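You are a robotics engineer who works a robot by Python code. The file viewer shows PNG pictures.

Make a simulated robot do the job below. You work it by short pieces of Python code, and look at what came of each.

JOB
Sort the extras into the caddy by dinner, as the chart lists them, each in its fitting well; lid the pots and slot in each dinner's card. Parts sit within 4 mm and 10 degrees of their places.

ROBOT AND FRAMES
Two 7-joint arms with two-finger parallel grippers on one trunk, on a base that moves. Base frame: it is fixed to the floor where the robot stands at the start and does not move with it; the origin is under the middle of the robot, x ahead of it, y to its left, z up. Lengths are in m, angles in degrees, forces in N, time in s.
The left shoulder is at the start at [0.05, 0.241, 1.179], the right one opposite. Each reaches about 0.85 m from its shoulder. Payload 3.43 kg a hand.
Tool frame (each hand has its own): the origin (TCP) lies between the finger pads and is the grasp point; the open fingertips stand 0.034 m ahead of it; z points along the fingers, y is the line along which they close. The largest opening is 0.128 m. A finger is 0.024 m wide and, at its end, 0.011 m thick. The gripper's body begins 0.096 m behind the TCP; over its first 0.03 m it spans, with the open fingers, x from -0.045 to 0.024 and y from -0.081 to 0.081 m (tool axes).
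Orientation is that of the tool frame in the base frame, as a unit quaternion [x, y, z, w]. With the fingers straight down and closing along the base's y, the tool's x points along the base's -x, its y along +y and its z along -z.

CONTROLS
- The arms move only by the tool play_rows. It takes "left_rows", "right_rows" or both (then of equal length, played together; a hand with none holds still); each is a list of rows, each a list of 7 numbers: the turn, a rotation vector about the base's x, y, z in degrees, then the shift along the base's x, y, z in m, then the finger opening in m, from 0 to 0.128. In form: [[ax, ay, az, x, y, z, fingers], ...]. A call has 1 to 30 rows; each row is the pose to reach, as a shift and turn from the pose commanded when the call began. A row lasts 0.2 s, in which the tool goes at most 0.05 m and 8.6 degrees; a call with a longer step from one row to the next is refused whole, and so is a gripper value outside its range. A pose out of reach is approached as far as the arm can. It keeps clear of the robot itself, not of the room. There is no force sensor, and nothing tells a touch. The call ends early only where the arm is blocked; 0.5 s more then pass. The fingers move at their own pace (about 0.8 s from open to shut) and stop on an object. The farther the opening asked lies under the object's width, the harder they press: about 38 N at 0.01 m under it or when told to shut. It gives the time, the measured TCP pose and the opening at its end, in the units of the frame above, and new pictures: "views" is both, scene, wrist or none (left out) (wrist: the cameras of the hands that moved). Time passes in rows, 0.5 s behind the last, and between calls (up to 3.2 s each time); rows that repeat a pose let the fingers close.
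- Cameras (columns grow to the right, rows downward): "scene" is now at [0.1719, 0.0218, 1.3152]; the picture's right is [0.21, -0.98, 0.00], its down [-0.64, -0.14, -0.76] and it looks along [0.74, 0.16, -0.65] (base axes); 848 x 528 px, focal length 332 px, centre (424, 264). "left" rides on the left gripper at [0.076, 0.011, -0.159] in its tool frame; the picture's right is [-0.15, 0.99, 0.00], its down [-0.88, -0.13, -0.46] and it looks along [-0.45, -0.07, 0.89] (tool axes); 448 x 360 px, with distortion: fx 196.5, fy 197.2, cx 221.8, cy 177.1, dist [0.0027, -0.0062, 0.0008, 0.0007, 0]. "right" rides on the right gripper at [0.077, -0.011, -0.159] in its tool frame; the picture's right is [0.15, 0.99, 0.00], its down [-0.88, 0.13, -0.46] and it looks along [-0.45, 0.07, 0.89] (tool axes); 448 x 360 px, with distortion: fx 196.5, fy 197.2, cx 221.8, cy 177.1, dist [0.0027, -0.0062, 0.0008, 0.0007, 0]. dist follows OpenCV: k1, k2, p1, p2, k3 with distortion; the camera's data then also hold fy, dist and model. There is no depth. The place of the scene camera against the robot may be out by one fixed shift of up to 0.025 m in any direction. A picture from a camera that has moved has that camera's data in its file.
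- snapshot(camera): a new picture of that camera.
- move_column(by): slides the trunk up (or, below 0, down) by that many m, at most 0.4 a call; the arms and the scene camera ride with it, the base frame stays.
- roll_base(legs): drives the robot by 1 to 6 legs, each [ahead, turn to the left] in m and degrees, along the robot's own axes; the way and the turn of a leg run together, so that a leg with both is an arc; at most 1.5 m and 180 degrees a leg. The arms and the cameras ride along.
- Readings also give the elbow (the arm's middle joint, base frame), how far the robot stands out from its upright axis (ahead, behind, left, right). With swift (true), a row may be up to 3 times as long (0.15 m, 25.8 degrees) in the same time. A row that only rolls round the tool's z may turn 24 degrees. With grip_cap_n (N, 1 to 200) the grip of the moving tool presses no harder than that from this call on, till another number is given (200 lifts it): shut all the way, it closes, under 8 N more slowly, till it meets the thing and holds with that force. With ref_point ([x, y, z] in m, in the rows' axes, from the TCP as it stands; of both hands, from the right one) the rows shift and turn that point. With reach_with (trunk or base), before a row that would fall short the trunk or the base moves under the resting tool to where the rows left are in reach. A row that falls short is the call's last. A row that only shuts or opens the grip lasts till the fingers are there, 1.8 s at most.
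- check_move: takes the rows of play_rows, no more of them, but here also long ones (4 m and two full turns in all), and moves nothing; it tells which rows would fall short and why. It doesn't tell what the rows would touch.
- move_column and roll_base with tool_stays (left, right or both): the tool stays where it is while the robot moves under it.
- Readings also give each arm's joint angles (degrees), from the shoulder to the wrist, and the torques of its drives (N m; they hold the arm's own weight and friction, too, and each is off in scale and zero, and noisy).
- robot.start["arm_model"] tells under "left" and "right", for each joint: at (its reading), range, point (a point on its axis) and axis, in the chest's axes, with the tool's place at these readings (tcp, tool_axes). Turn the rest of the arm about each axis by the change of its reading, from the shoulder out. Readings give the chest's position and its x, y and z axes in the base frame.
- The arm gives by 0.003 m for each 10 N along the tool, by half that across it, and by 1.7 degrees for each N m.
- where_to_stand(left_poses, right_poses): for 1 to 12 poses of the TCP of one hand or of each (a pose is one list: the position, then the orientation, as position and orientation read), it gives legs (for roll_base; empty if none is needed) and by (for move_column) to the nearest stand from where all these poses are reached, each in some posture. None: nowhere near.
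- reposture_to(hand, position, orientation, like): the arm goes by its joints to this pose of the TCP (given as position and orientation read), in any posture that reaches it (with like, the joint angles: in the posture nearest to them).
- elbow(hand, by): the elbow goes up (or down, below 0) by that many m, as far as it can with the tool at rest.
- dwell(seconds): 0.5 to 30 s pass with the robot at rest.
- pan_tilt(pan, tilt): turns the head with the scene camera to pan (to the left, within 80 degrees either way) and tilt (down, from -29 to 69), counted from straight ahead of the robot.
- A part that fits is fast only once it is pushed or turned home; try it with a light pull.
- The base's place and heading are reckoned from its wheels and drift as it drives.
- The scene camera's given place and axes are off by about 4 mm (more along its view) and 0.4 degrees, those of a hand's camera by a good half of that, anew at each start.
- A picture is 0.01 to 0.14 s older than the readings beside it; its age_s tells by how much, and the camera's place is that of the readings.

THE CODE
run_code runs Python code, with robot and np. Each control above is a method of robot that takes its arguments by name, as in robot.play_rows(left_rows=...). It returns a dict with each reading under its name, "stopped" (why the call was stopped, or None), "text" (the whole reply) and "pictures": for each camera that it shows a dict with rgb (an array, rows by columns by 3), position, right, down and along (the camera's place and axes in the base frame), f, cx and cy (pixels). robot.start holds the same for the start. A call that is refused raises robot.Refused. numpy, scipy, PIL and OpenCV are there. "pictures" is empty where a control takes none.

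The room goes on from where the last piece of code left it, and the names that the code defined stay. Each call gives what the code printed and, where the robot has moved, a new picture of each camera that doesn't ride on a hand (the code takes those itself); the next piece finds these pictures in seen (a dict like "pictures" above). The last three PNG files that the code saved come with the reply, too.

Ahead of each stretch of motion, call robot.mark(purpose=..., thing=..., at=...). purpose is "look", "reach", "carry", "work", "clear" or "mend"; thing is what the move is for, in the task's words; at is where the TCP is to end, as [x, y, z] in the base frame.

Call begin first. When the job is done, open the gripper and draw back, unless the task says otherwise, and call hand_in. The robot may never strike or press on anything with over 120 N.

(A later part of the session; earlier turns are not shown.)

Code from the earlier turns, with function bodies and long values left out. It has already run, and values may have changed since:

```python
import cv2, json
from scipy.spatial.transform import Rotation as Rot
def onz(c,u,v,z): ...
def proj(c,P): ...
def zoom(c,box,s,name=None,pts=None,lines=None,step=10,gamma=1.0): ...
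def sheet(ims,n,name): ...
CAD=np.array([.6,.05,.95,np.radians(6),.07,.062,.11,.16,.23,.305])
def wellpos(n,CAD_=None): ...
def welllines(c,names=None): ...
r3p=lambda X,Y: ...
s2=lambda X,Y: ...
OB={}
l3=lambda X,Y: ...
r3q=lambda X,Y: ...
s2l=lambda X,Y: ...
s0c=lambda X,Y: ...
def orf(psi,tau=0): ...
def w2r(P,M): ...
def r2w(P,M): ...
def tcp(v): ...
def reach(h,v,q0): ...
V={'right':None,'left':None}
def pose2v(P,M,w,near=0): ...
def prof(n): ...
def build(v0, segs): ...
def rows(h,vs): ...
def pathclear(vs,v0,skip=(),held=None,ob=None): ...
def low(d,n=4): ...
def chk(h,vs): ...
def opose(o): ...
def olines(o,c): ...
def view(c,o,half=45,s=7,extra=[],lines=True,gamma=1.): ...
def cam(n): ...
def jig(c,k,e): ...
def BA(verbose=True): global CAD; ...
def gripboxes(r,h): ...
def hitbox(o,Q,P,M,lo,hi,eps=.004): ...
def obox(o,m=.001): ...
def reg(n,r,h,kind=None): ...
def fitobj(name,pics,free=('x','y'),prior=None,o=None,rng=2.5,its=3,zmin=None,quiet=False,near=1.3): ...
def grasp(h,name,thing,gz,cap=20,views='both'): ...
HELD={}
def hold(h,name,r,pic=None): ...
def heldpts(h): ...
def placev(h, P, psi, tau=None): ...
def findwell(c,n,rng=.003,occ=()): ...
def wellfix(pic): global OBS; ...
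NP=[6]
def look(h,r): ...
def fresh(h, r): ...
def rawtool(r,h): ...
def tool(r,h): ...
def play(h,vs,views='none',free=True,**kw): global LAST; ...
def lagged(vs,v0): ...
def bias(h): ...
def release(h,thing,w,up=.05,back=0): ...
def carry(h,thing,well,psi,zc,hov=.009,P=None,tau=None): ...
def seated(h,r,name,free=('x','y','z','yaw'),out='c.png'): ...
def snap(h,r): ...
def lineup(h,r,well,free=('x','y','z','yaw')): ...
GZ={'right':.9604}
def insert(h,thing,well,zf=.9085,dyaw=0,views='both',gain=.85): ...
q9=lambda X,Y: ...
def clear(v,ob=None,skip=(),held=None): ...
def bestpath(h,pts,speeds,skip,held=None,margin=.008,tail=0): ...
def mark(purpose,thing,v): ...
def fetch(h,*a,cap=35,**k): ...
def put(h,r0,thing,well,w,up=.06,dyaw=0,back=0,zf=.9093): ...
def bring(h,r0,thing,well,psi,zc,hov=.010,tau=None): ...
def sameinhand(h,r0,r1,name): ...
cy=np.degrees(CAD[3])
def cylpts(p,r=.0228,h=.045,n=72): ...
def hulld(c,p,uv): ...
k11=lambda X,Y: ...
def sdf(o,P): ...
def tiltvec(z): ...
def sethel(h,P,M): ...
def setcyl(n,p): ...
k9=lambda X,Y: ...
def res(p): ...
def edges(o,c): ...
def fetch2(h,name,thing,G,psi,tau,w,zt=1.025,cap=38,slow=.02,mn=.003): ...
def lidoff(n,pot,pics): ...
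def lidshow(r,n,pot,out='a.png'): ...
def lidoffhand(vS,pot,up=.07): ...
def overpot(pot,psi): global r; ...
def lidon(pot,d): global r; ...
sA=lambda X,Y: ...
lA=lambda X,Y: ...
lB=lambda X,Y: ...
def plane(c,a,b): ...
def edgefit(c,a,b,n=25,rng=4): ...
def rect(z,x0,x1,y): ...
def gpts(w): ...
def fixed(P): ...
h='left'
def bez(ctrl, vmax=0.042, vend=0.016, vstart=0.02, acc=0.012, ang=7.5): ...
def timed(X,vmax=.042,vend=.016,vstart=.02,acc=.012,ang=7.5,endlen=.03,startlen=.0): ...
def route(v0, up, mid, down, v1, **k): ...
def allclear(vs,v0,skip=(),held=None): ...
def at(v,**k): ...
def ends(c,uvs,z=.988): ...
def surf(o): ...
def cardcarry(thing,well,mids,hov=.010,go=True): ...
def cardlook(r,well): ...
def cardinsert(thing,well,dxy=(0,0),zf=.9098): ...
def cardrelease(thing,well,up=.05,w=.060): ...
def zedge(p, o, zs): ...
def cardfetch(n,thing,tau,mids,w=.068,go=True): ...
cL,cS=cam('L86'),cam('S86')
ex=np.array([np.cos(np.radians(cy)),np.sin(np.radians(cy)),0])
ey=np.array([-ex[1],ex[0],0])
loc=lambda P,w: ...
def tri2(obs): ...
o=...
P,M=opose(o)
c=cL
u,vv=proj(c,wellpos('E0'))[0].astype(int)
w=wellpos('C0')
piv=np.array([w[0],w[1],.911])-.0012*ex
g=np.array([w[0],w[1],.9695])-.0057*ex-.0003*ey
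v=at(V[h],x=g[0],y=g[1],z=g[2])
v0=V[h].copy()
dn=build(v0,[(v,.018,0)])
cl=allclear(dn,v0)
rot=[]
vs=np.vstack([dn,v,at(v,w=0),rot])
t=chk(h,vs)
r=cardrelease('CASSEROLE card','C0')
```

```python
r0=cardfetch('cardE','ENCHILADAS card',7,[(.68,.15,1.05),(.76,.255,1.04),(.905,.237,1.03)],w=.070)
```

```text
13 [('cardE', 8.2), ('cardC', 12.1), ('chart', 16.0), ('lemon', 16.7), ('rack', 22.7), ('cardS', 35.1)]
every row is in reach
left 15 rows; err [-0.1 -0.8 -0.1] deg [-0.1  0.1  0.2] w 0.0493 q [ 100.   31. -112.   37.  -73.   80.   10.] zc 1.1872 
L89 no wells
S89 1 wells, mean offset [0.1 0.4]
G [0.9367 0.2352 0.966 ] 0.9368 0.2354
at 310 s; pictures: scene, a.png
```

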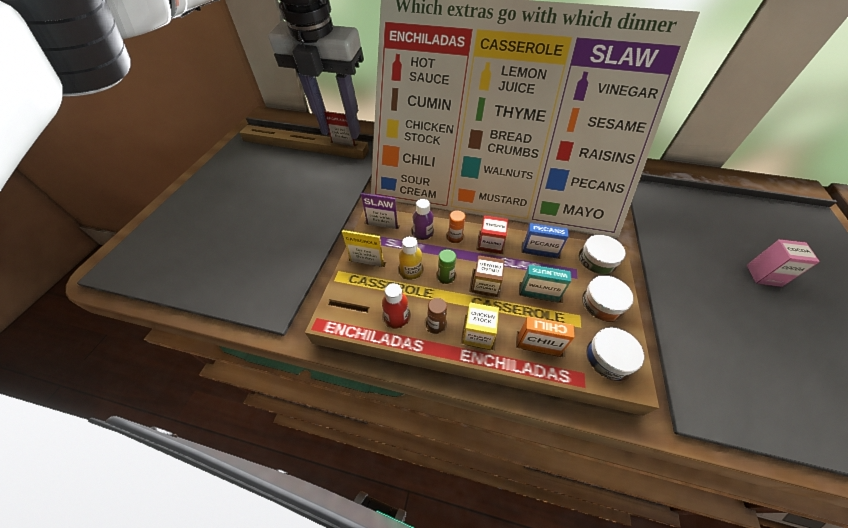

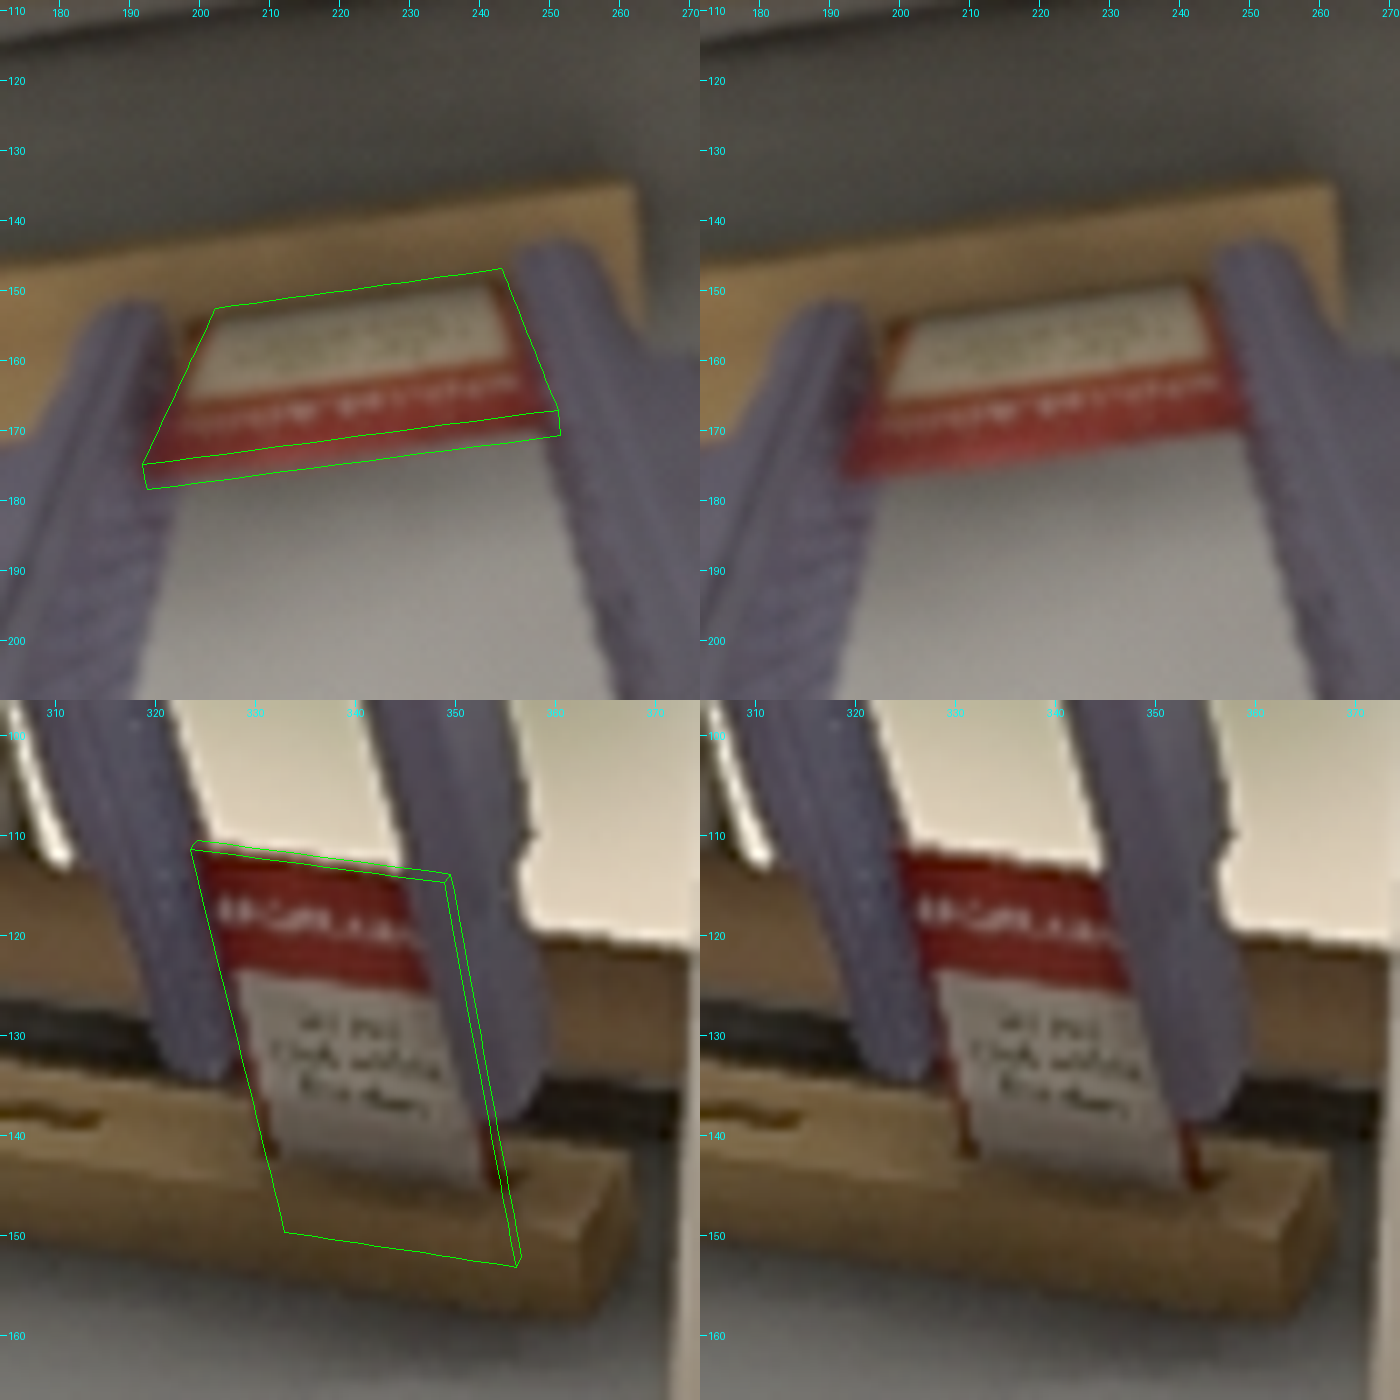

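```python
OB['cardE'].update(x=.9373,y=.2353);hold(h,'cardE',r0)
r=cardcarry('ENCHILADAS card','E0',[(.70,.25),(.585,.17)])
assert abs(r['left_width']-r0['left_width'])<.003
a,b=cardlook(r,'E0')
```

```text
side shift in rack mm [0. 0.]
18 [('mat', 3.6), ('caddy', 10.1), ('hot', 12.1), ('chart', 16.0), ('cardC', 26.1), ('wall', 39.8)]
every row is in reach
left 18 rows; err [ 0.5 -0.7  0.4] deg [0.  0.1 0. ] w 0.0493 q [ 125.   54. -111.  138.  -78.   80.   87.] zc 1.1875 
L90 no wells
S90 no wells
foot - well mm [ 0.  -0.1 10.2] yaw -0.1 tilt [ 0.1 -0. ]
at 313 s; pictures: scene, a.png
```

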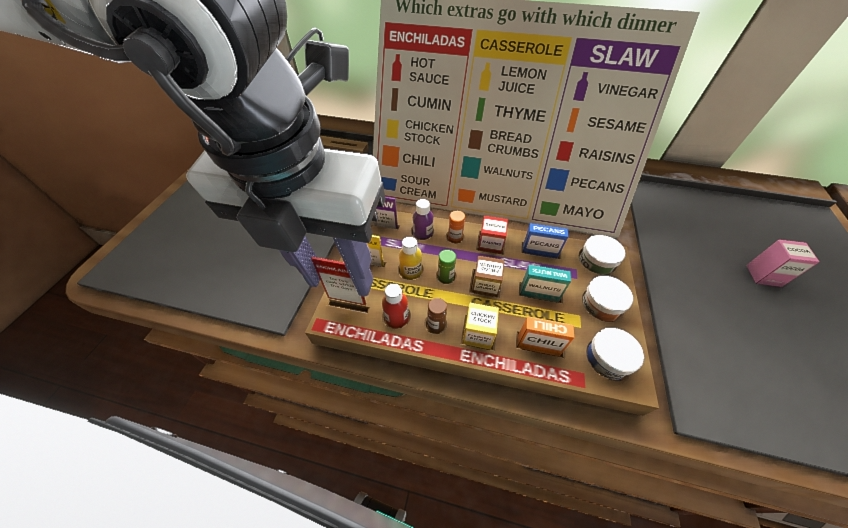

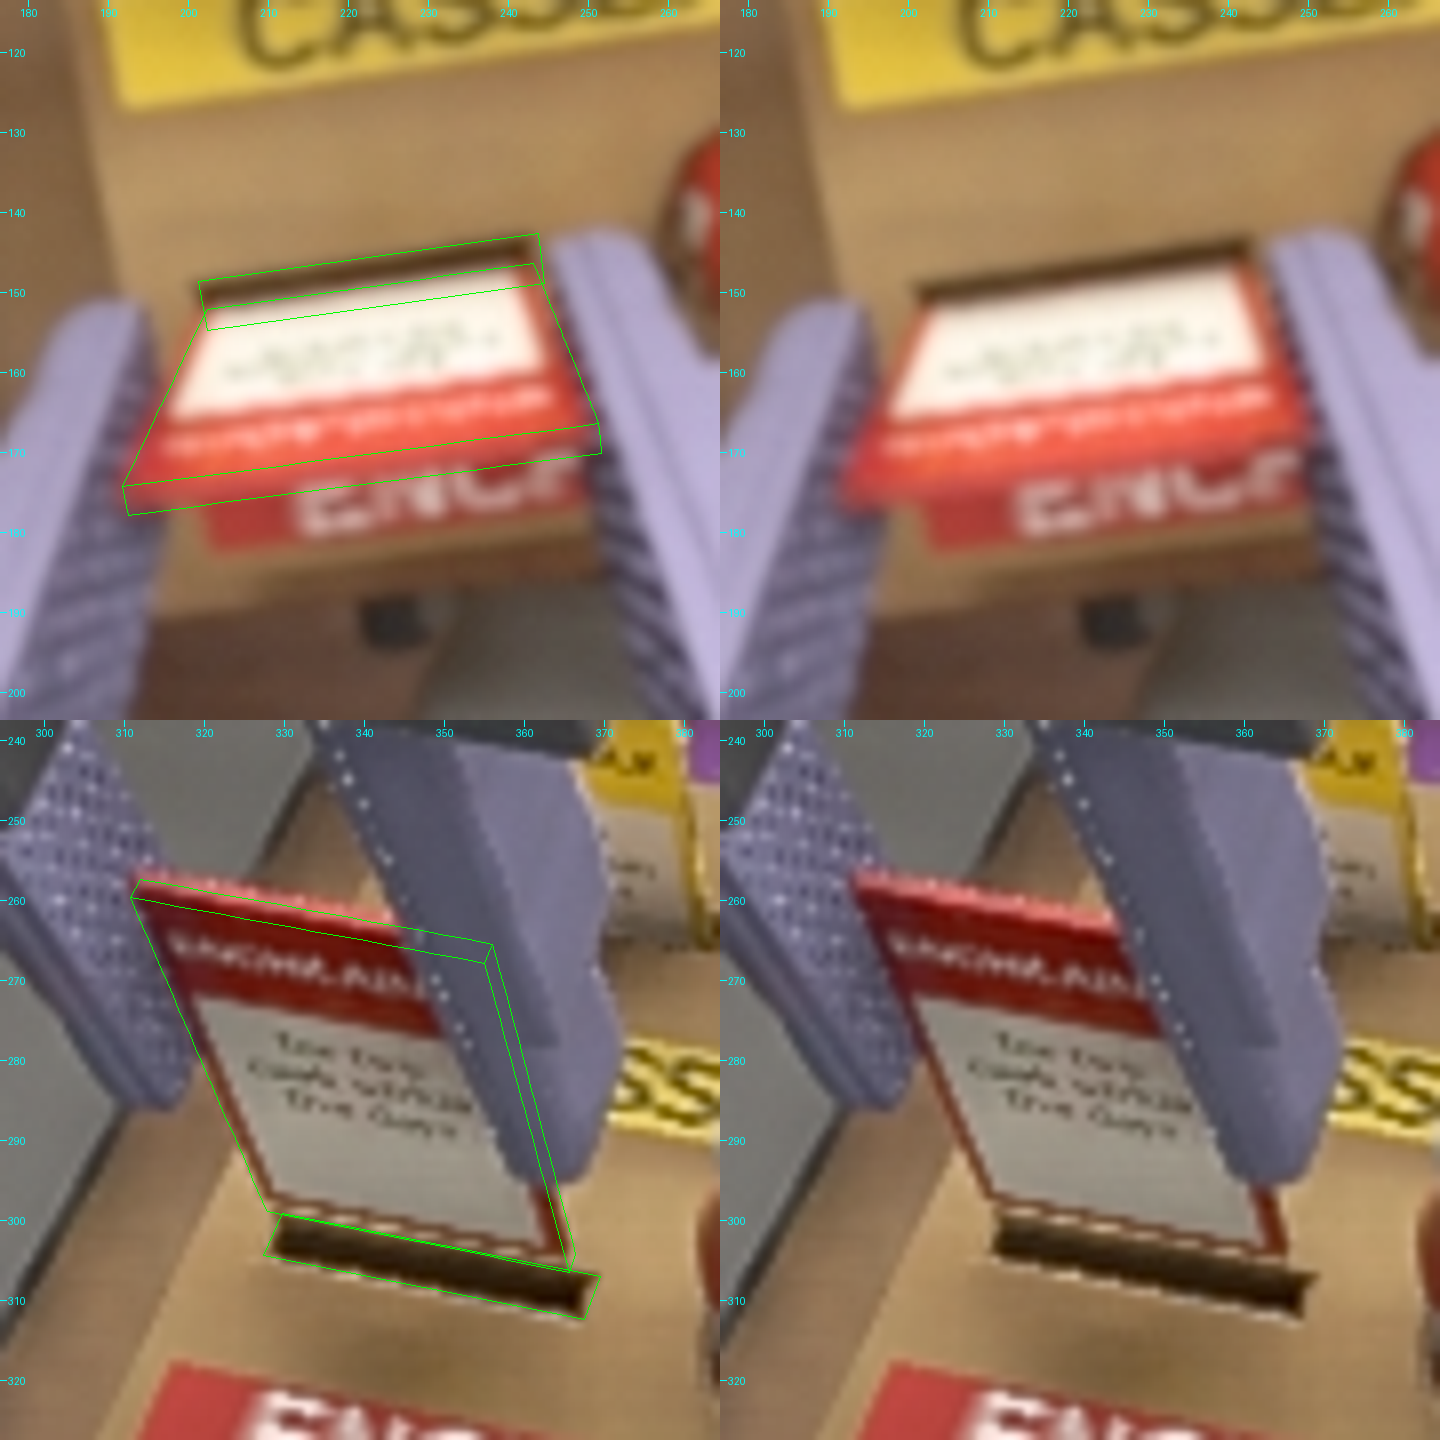

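```python
def zpk(p,o,zs):
    g=zedge(p,o,zs);G=np.linalg.norm(np.diff(cv2.GaussianBlur(g[None],(0,0),sigmaX=2,sigmaY=.01)[0],axis=0),axis=1)
    print(p,[(round(float(zs[i])+.000125,4),round(float(G[i]),1),g[min(i+6,len(g)-1)].astype(int).tolist()) for i in range(1,len(G)-1) if G[i]>G[i-1] and G[i]>=G[i+1] and G[i]>5])
zpk('S90',OB['cardE'],np.arange(.936,1.035,.00025))
for p in('S85','S87','S88'):zpk(p,OB['cardC'],np.arange(.96,1.0,.00025))
zpk('S89',OB['cardS'],np.arange(.96,1.0,.00025))
print(V[h],GZ[h],OB['cardE'])
```

```text
S90 [(0.9439, 10.3, [127, 98, 73]), (0.9471, 8.1, [89, 60, 39]), (0.9504, 9.1, [129, 113, 98]), (0.9844, 6.1, [98, 87, 76]), (1.0024, 9.8, [78, 35, 28]), (1.0121, 7.7, [111, 74, 72]), (1.0161, 5.6, [78, 32, 30]), (1.0264, 13.5, [176, 88, 86]), (1.0304, 7.3, [117, 73, 60])]
S85 [(0.9944, 13.6, [157, 149, 110]), (0.9979, 16.2, [57, 54, 35])]
S87 [(0.9896, 19.2, [209, 192, 123]), (0.9929, 17.2, [112, 91, 51])]
S88 [(0.9666, 5.3, [147, 118, 35]), (0.9754, 6.5, [116, 88, 3]), (0.9806, 6.5, [156, 124, 21]), (0.9906, 21.3, [259, 242, 140]), (0.9939, 22.4, [128, 103, 42])]
S89 [(0.9666, 13.7, [64, 31, 55]), (0.9729, 10.0, [127, 100, 111]), (0.9836, 6.8, [75, 41, 63]), (0.9904, 13.0, [140, 97, 138]), (0.9931, 12.4, [90, 55, 66]), (0.9956, 6.3, [116, 94, 81])]
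[0.5987 0.06   1.0012 5.3464 7.     0.    ] 0.9660928194254187 {'x': np.float64(0.5994398207046204), 'y': np.float64(0.060013877717787385), 'yaw': np.float64(0.09098485164598866), 'w': 0.05, 'd': 0.0032, 'h': 0.08, 'z': np.float64(0.9433505086948627), 'kind': 'card', 'rx': np.float64(0.002006710952092818), 'ry': np.float64(-0.00014678135444580738)}
at 313 s; pictures: none, as the robot has not moved
```

```python
r=cardinsert('ENCHILADAS card','E0',dxy=(-.0002,-.0003),zf=.9063);a,b=cardlook(r,'E0')
o=dict(OB['cardE']);w=wellpos('E0');o.update(x=w[0],y=w[1]);zpk(b,o,np.arange(.96,1.0,.00025))
```

```text
left 7 rows; err [ 0.1 -0.4  0.3] deg [-0.1 -0.1 -0. ] w 0.0493 q [ 121.   54. -116.  140.  -85.   76.   89.] zc 1.1874 
L91 no wells
S91 no wells
foot - well mm [ -0.1  -0.5 -26.2] yaw -0.2 tilt [ 0.  -0.2]
S91 [(0.9669, 7.0, [68, 34, 28]), (0.9769, 5.1, [99, 63, 59]), (0.9911, 9.5, [158, 79, 65]), (0.9946, 5.9, [191, 139, 80])]
at 315 s; pictures: scene, a.png
```

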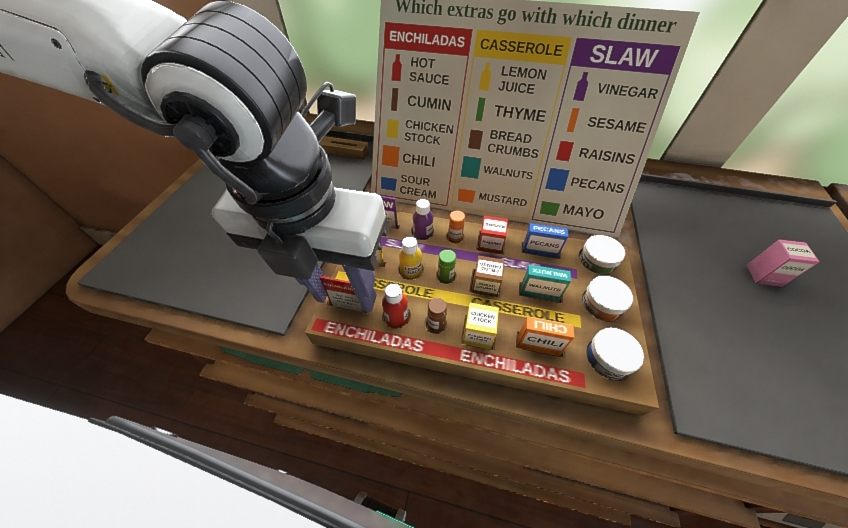

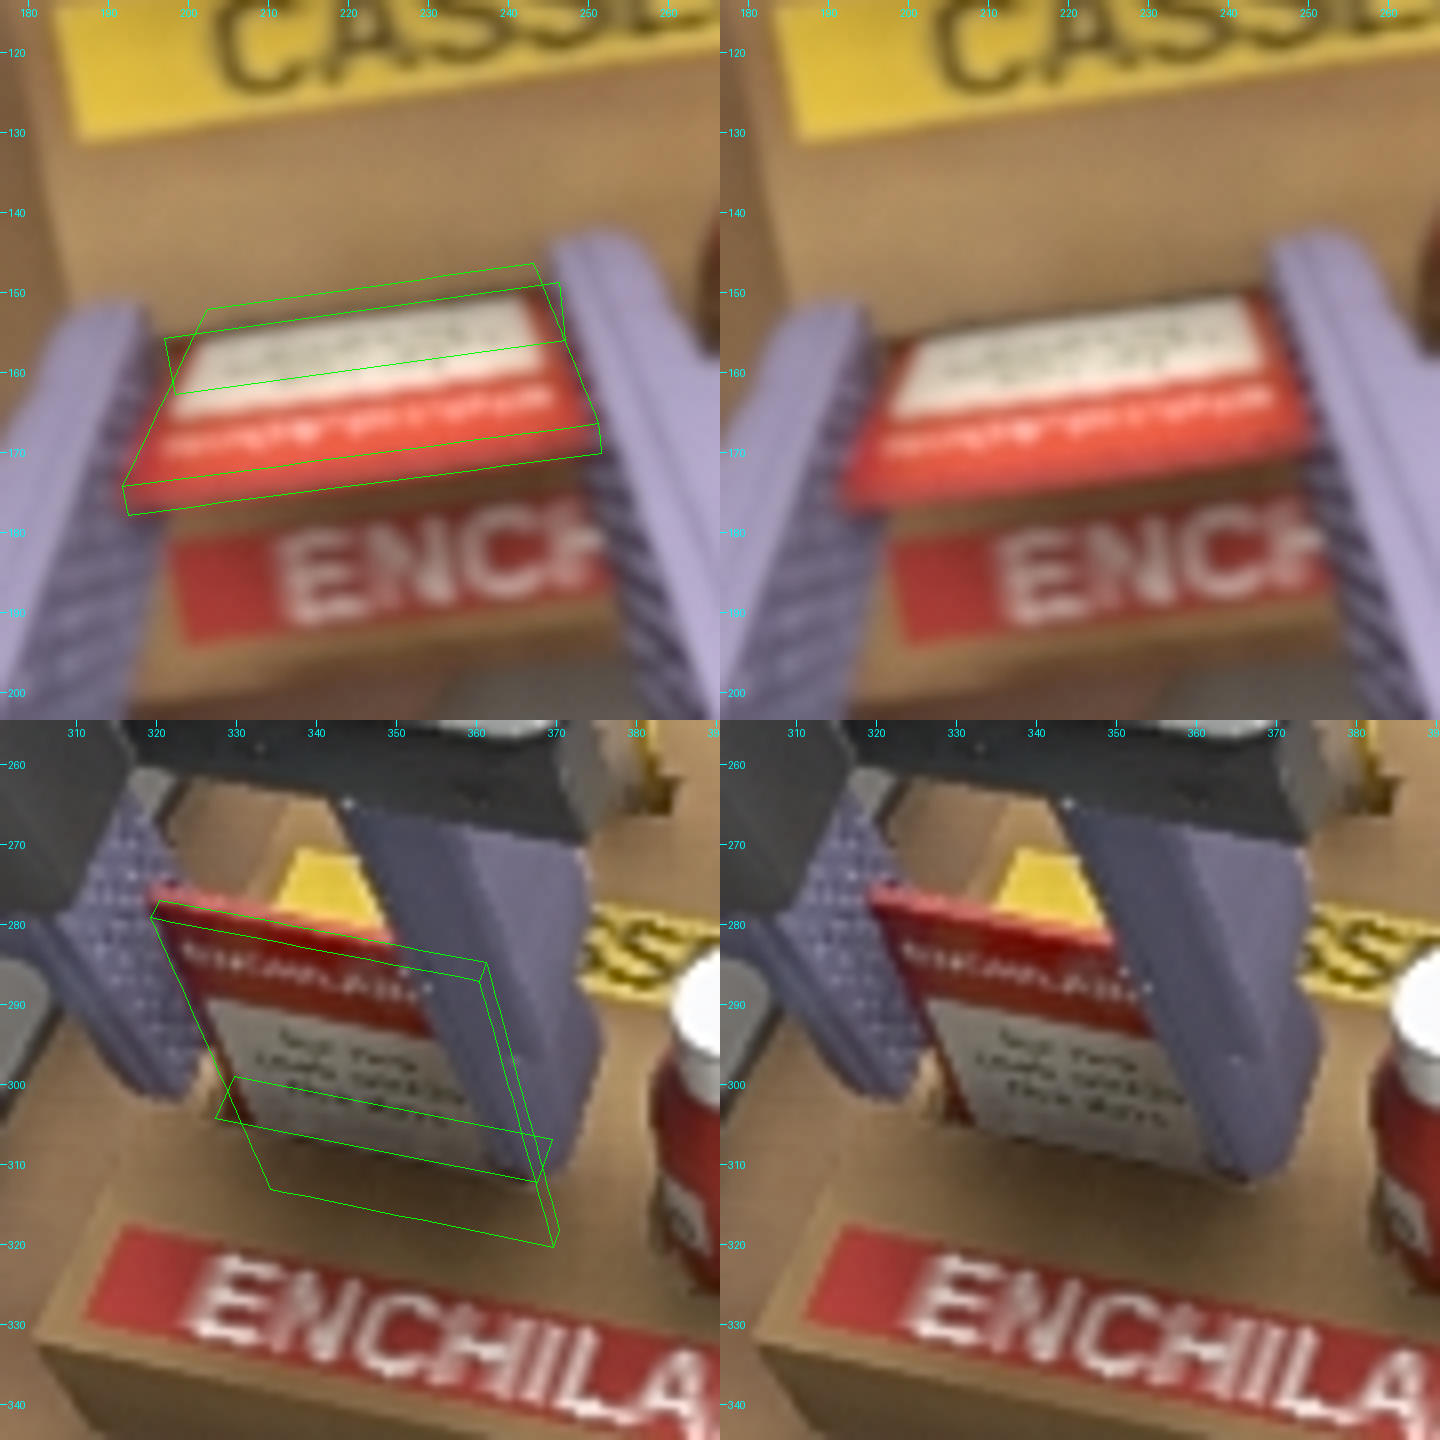

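```python
r=cardrelease('ENCHILADAS card','E0',up=.055)
zpk('S%d'%NP[0],OB['cardE'],np.arange(.96,1.0,.00025))
```

```text
clear [('cardE', 4.7), ('hot', 7.3), ('caddy', 16.8), ('mat', 43.7)]
left 5 rows; err [0.3 0.3 0.7] deg [-0.1 -0.  -0.1] w 0.0599 q [ 129.   54. -111.  137.  -74.   82.   85.] zc 1.1871 
L92 no wells
S92 no wells
S92 [(0.9634, 7.4, [142, 81, 70]), (0.9674, 6.2, [115, 45, 32]), (0.9764, 8.7, [185, 75, 62]), (0.9894, 12.5, [239, 208, 96]), (0.9926, 8.1, [203, 174, 51])]
at 317 s; pictures: scene, a.png
```

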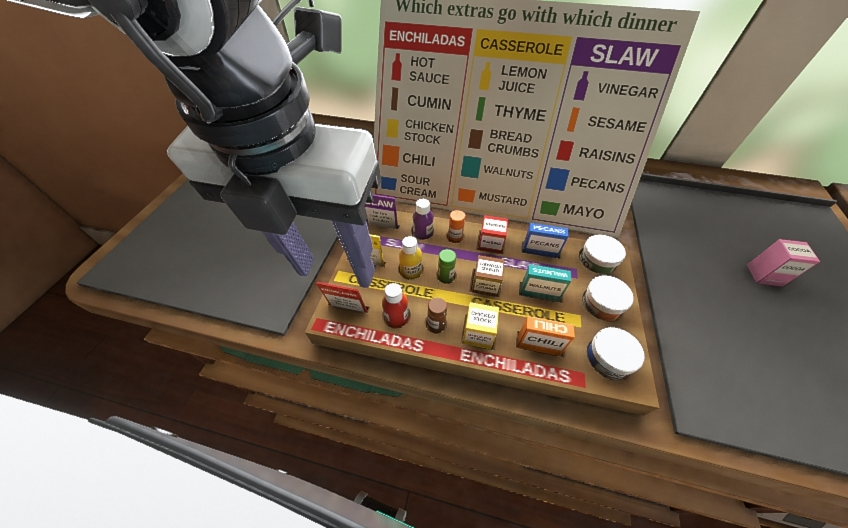

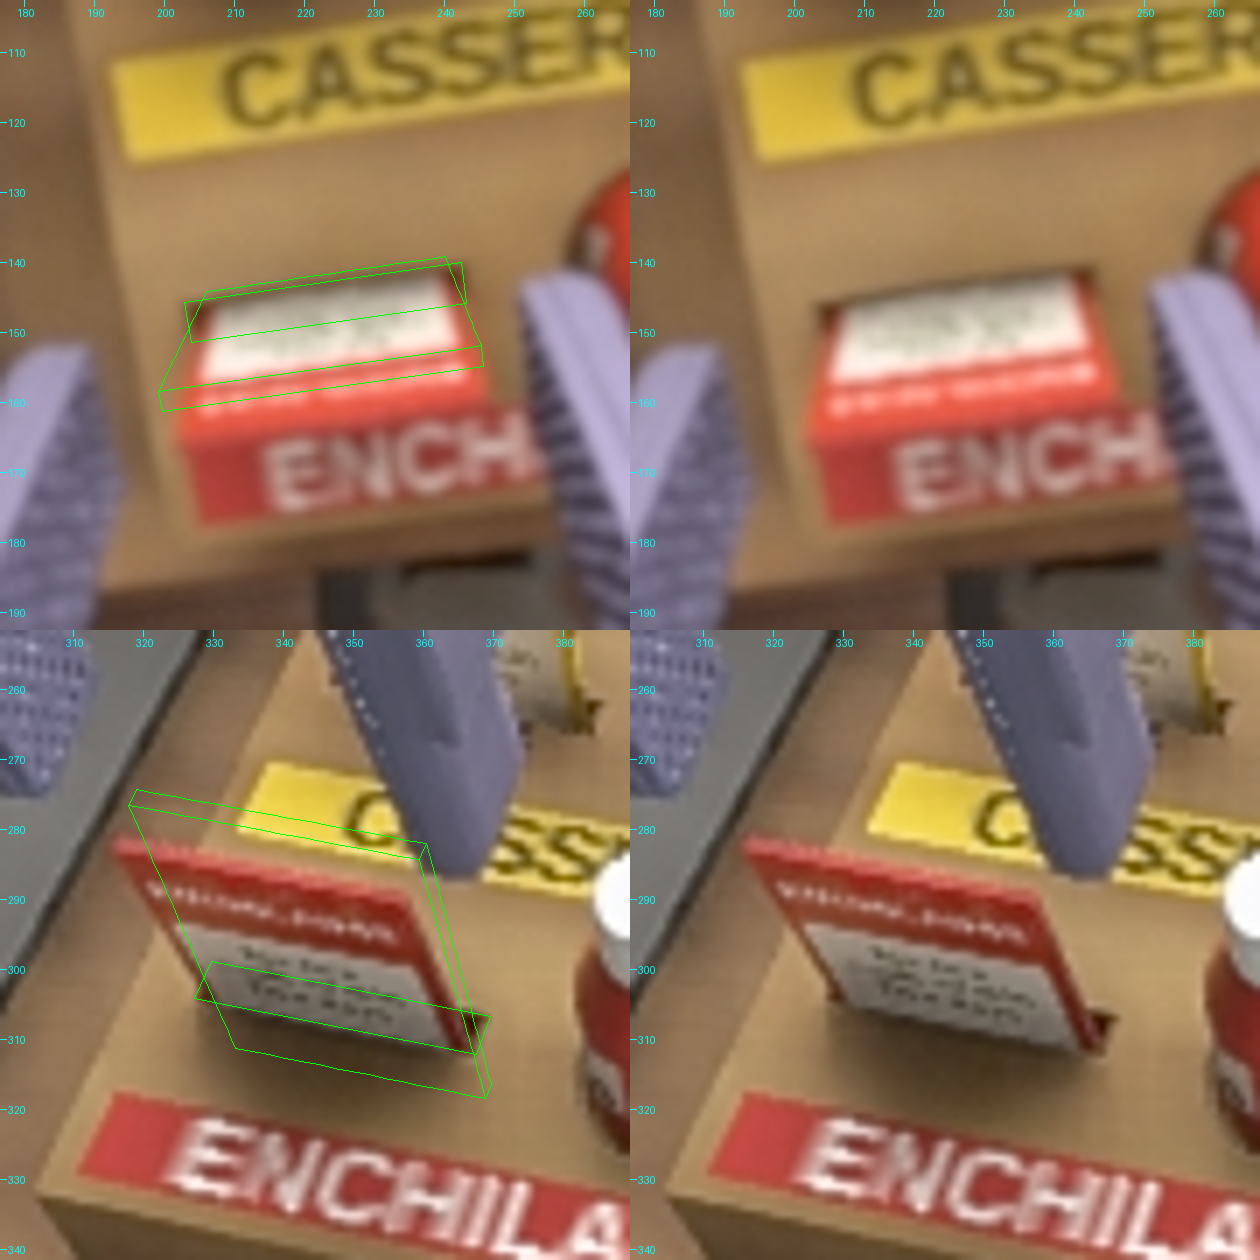

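```python
cL,cS=cam('L92'),cam('S92');w=wellpos('E0')
print('top left',loc(tri2([(cL,(201.8,165.2)),(cS,(315.8,282.3))]),w),'top right',loc(tri2([(cL,(246.2,159.4)),(cS,(358,290.0))]),w))
print('on z=.990',loc(onz(cS,315.8,282.3,.990),w),loc(onz(cS,358,290,.990),w))
o=dict(OB['cardE']);o.update(x=w[0]+.0003*ex[0]-.0003*ey[0],y=w[1]+.0003*ex[1]-.0003*ey[1],z=.9105,rx=np.radians(5.7)*np.sin(np.radians(cy)),ry=-np.radians(5.7)*np.cos(np.radians(cy)))
sheet([view(cam(p),o,32,11,extra=welllines(cam(p),['E0']) if l else [],lines=l,gamma=1) for p in('L92','S92') for l in(True,False)],2,'a.png')
```

```text
top left [ -7.5  24.9 988.4] top right [ -7.5 -25.1 988.9]
on z=.990 [ -8.7  24.9 990. ] [ -8.3 -25.4 990. ]
at 317 s; pictures: a.png
```

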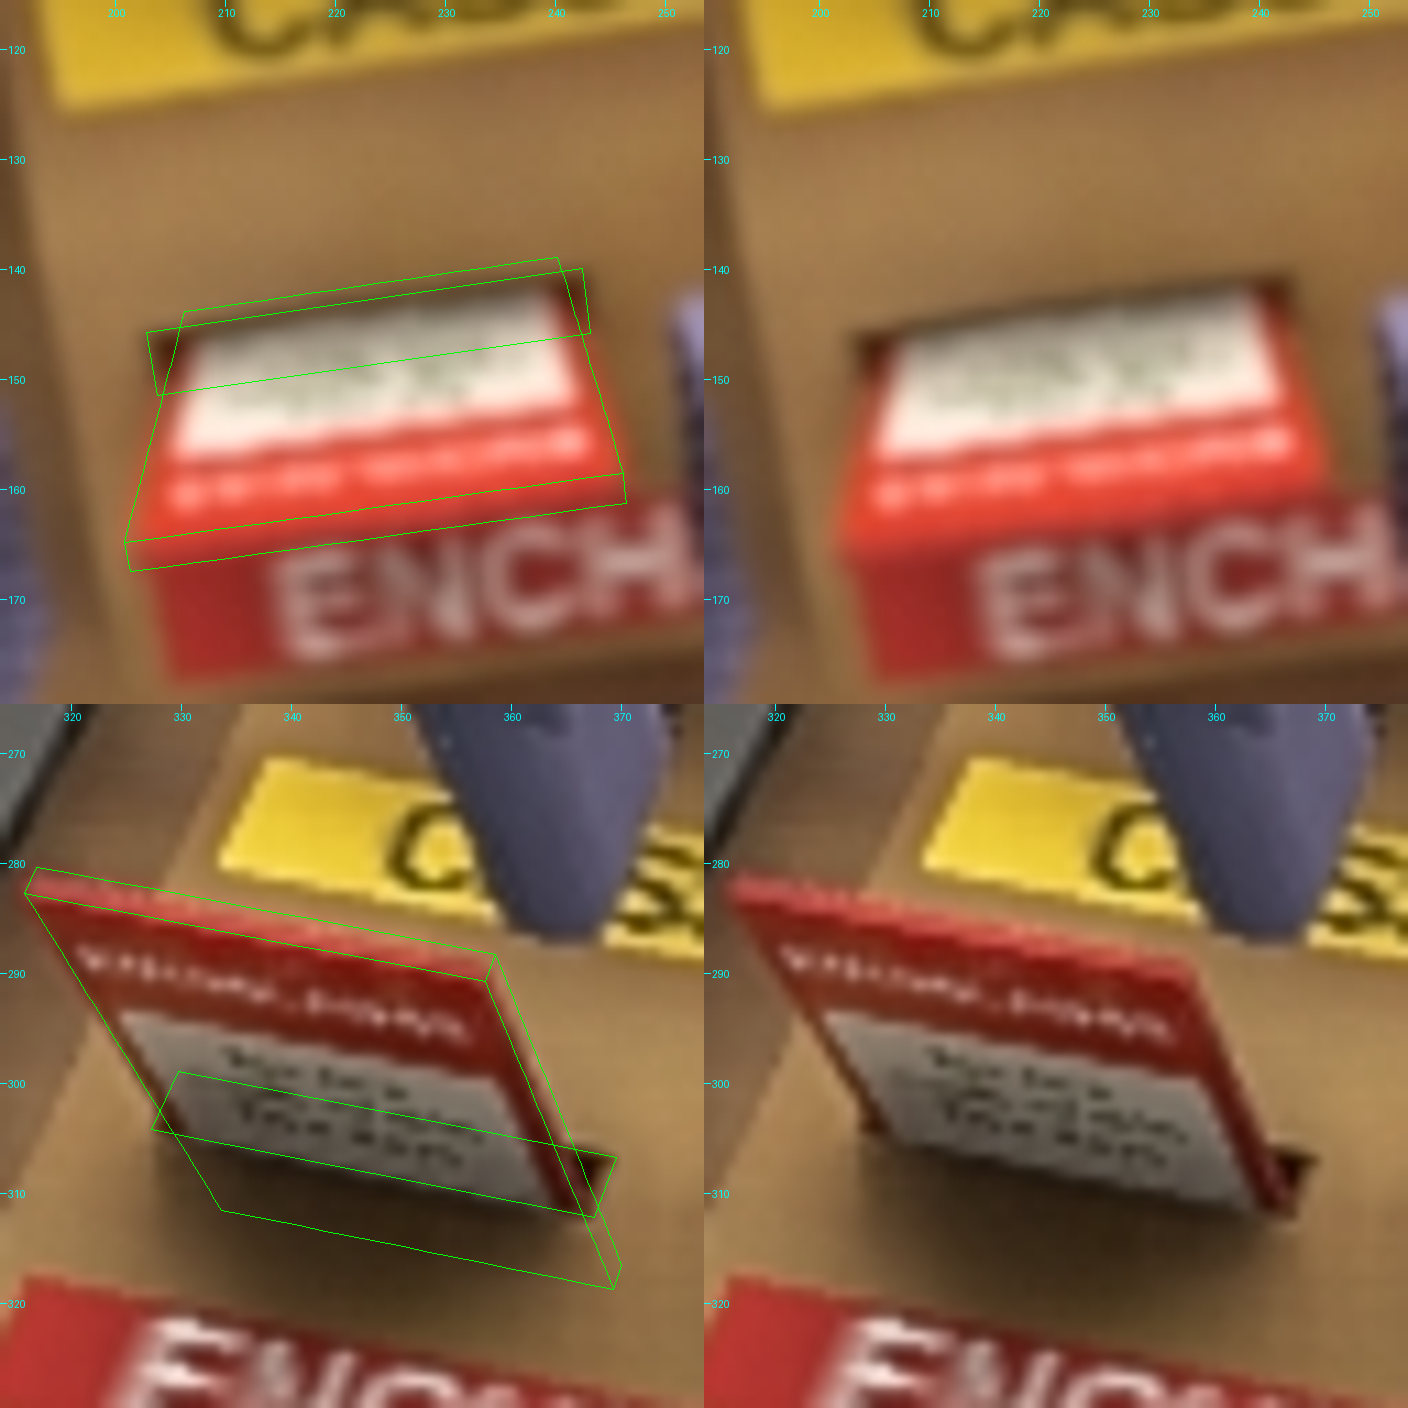

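```python
w=wellpos('E0');piv=np.array([w[0],w[1],.910])-.0012*ex;OB['cardE'].update(o);OB['cardE']['z']=.910
g=np.array([w[0],w[1],.968])-.0055*ex-.0003*ey
v=at(V[h],x=g[0],y=g[1],z=g[2]);v[:3]-=bias(h);v0=V[h].copy()
dn=build(v0,[(v,.018,0)]);cl=allclear(dn,v0);print(low(cl));assert min(cl.values())>.003
rot=[]
for f in prof(4):
    a_=np.radians(5.6)*f;G_=piv+Rot.from_rotvec(ey*a_).apply(g-piv)-bias(h);rot.append([*G_,v[3],v[4]-np.degrees(a_),0])
vs=np.vstack([dn,v,at(v,w=0),rot]);t=chk(h,vs);print(t);assert 'every row' in t
mark('mend','ENCHILADAS card',vs[-1]);r=play(h,vs,'both',grip_cap_n=14)
OB['cardE'].update(rx=0.,ry=0.,x=w[0],y=w[1]);hold(h,'cardE',r);a,b=cardlook(r,'E0');zpk(b,OB['cardE'],np.arange(.96,1.0,.00025))
```

```text
[('cardE', 4.9), ('hot', 7.3), ('caddy', 17.5), ('mat', 44.4)]
every row is in reach
left 11 rows; err [-0.3 -0.2  1.4] deg [-0.1 -0.1 -0. ] w 0.0492 q [ 120.   54. -115.  135.  -78.   78.   84.] zc 1.1871 
L93 no wells
S93 no wells
foot - well mm [  0.    0.  -23.2] yaw 0.0 tilt [0. 0.]
S93 [(0.9669, 8.6, [74, 34, 25]), (0.9761, 5.1, [110, 65, 59]), (0.9906, 10.7, [174, 81, 62]), (0.9944, 6.8, [214, 156, 80])]
at 321 s; pictures: scene, a.png
```

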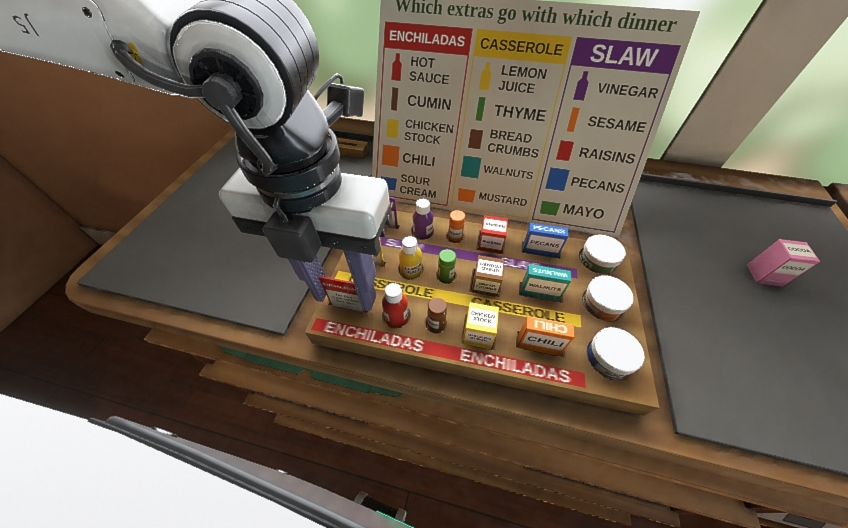

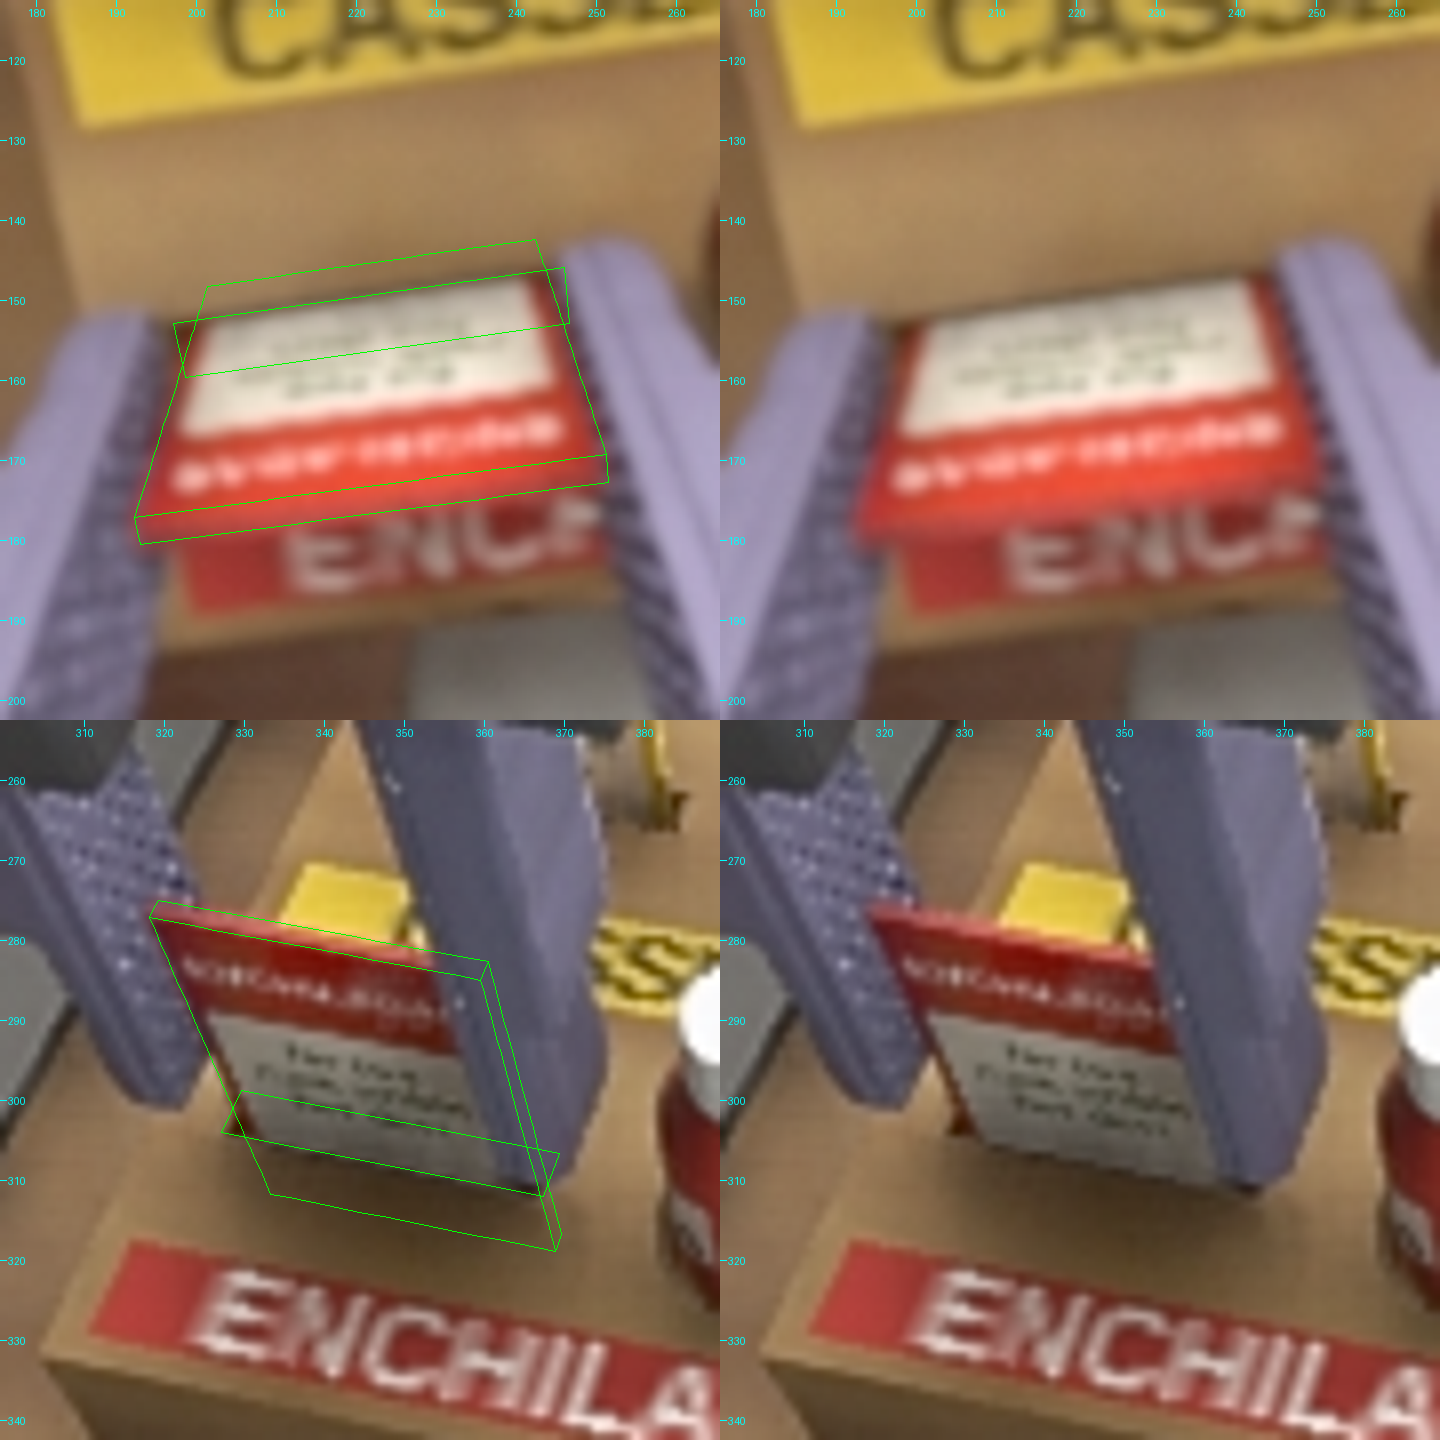

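```python
HELD.pop(h);a_=V[h].copy();a_[2]-=.0012;o_=at(a_,w=.060);up=o_.copy();up[2]+=.055
vs=np.vstack([a_,a_,o_,build(o_,[(up,.022,0)])]);print(low(pathclear(vs[2:],o_)))
mark('clear','ENCHILADAS card',up);r=play(h,vs,'both');a,b=look(h,r);o=OB['cardE']
sheet([view(cam(p),o,45,7,extra=welllines(cam(p),['E0']) if l else [],lines=l,gamma=.8) for p in(a,b) for l in(True,False)],2,'a.png');zpk(b,o,np.arange(.96,1.0,.00025))
```

```text
[('cardE', 4.8), ('hot', 7.4), ('caddy', 17.5), ('mat', 44.4)]
left 7 rows; err [-0.6 -0.   0.6] deg [-0.2 -0.2 -0. ] w 0.0603 q [ 127.   54. -110.  132.  -69.   84.   81.] zc 1.1891 
L94 no wells
S94 no wells
S94 [(0.9669, 11.8, [106, 49, 35]), (0.9769, 9.4, [165, 102, 93]), (0.9806, 8.2, [123, 47, 40]), (0.9911, 11.2, [203, 92, 71]), (0.9949, 5.2, [219, 156, 77])]
at 323 s; pictures: scene, a.png
```

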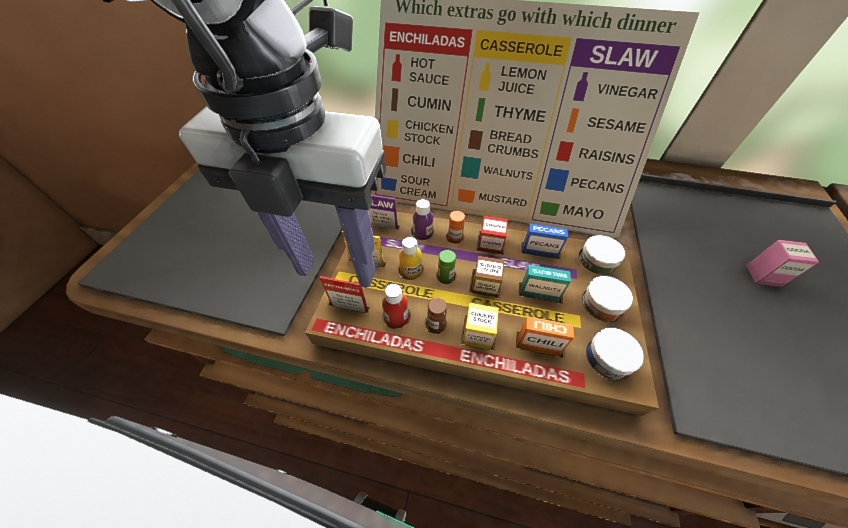

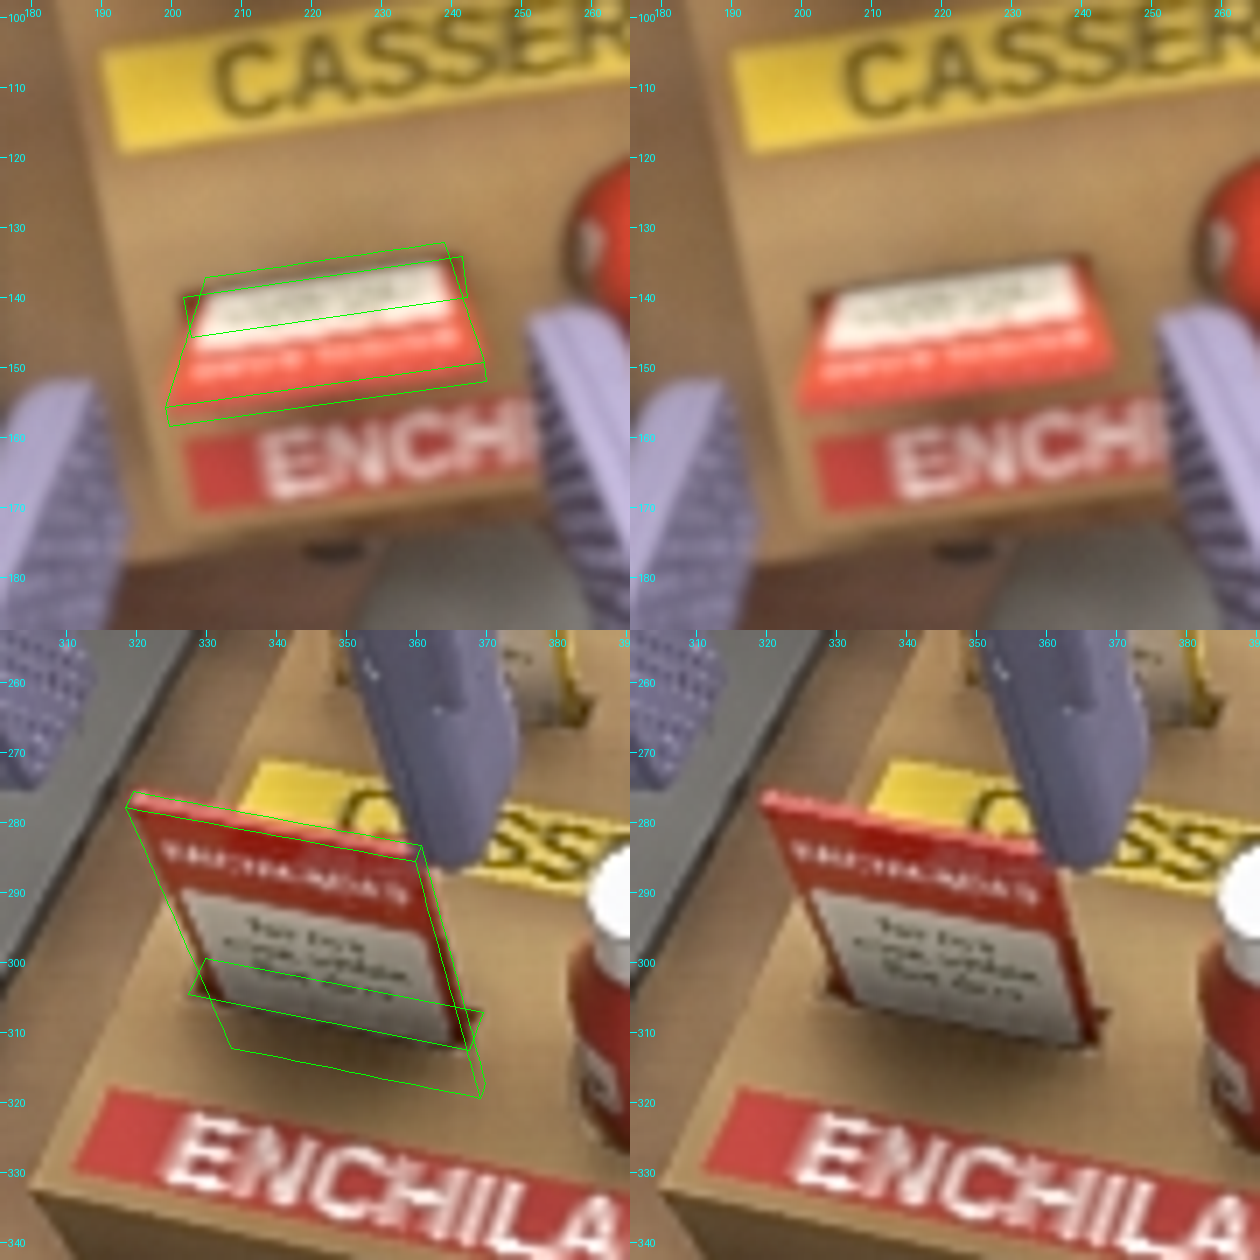

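```python
v0=V[h].copy();v=at(v0,x=.61,y=.26,z=1.10,w=.09)
vs=route(v0,0,[at(v0,z=1.09,y=.09)],0,v,vmax=.04,vend=.04);print(len(vs),low(allclear(vs,v0)));t=chk(h,vs);print(t);assert 'every row' in t
mark('clear','ENCHILADAS card',v);r=play(h,vs,'both');a,b=look(h,r);c=cam(b)
zoom(c,(295,0,705,420),3.3,'a.png',step=50)
zoom(c,(300,185,670,400),4,'b.png',step=50,lines=sum([olines(o,c) for k,o in OB.items() if k.startswith('card')],[]))
for n in('cardS','cardC','cardE'):zpk(b,OB[n],np.arange(.96,1.0,.00025))
print(r['right_width'],r['left_width'],list(OB))
```

```text
10 [('cardE', 18.3), ('hot', 21.0), ('lemon', 53.5), ('cardC', 62.0)]
every row is in reach
left 10 rows; err [1.1 1.3 0.1] deg [ 0.   0.1 -0.2] w 0.0895 q [ 135.   83. -105.  117.  -72.  113.   43.] zc 1.191 
L95 no wells
S95 no wells
S95 [(0.9669, 14.3, [73, 38, 63]), (0.9734, 12.6, [143, 115, 125]), (0.9839, 7.6, [83, 45, 69]), (0.9906, 15.2, [160, 116, 157]), (0.9939, 15.0, [93, 57, 61]), (0.9966, 7.8, [127, 102, 86])]
S95 [(0.9666, 5.6, [159, 125, 41]), (0.9759, 5.5, [131, 97, 8]), (0.9814, 6.5, [174, 135, 26]), (0.9909, 20.9, [264, 249, 157]), (0.9939, 23.6, [131, 109, 50])]
S95 [(0.9669, 12.2, [112, 51, 38]), (0.9766, 7.8, [164, 93, 85]), (0.9809, 8.3, [130, 45, 39]), (0.9911, 11.7, [211, 96, 75]), (0.9951, 5.1, [224, 163, 80])]
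0.059 0.0895 ['raisins', 'stock', 'pink', 'crumbs', 'walnuts', 'pecans', 'chili', 'lemon', 'hot', 'soy', 'vinegar', 'sesame', 'cumin', 'thyme', 'cream', 'mustard', 'mayo', 'lidA', 'lidB', 'lidC', 'cardC', 'cardS', 'cardE', 'rack']
at 325 s; pictures: scene, a.png, b.png
```

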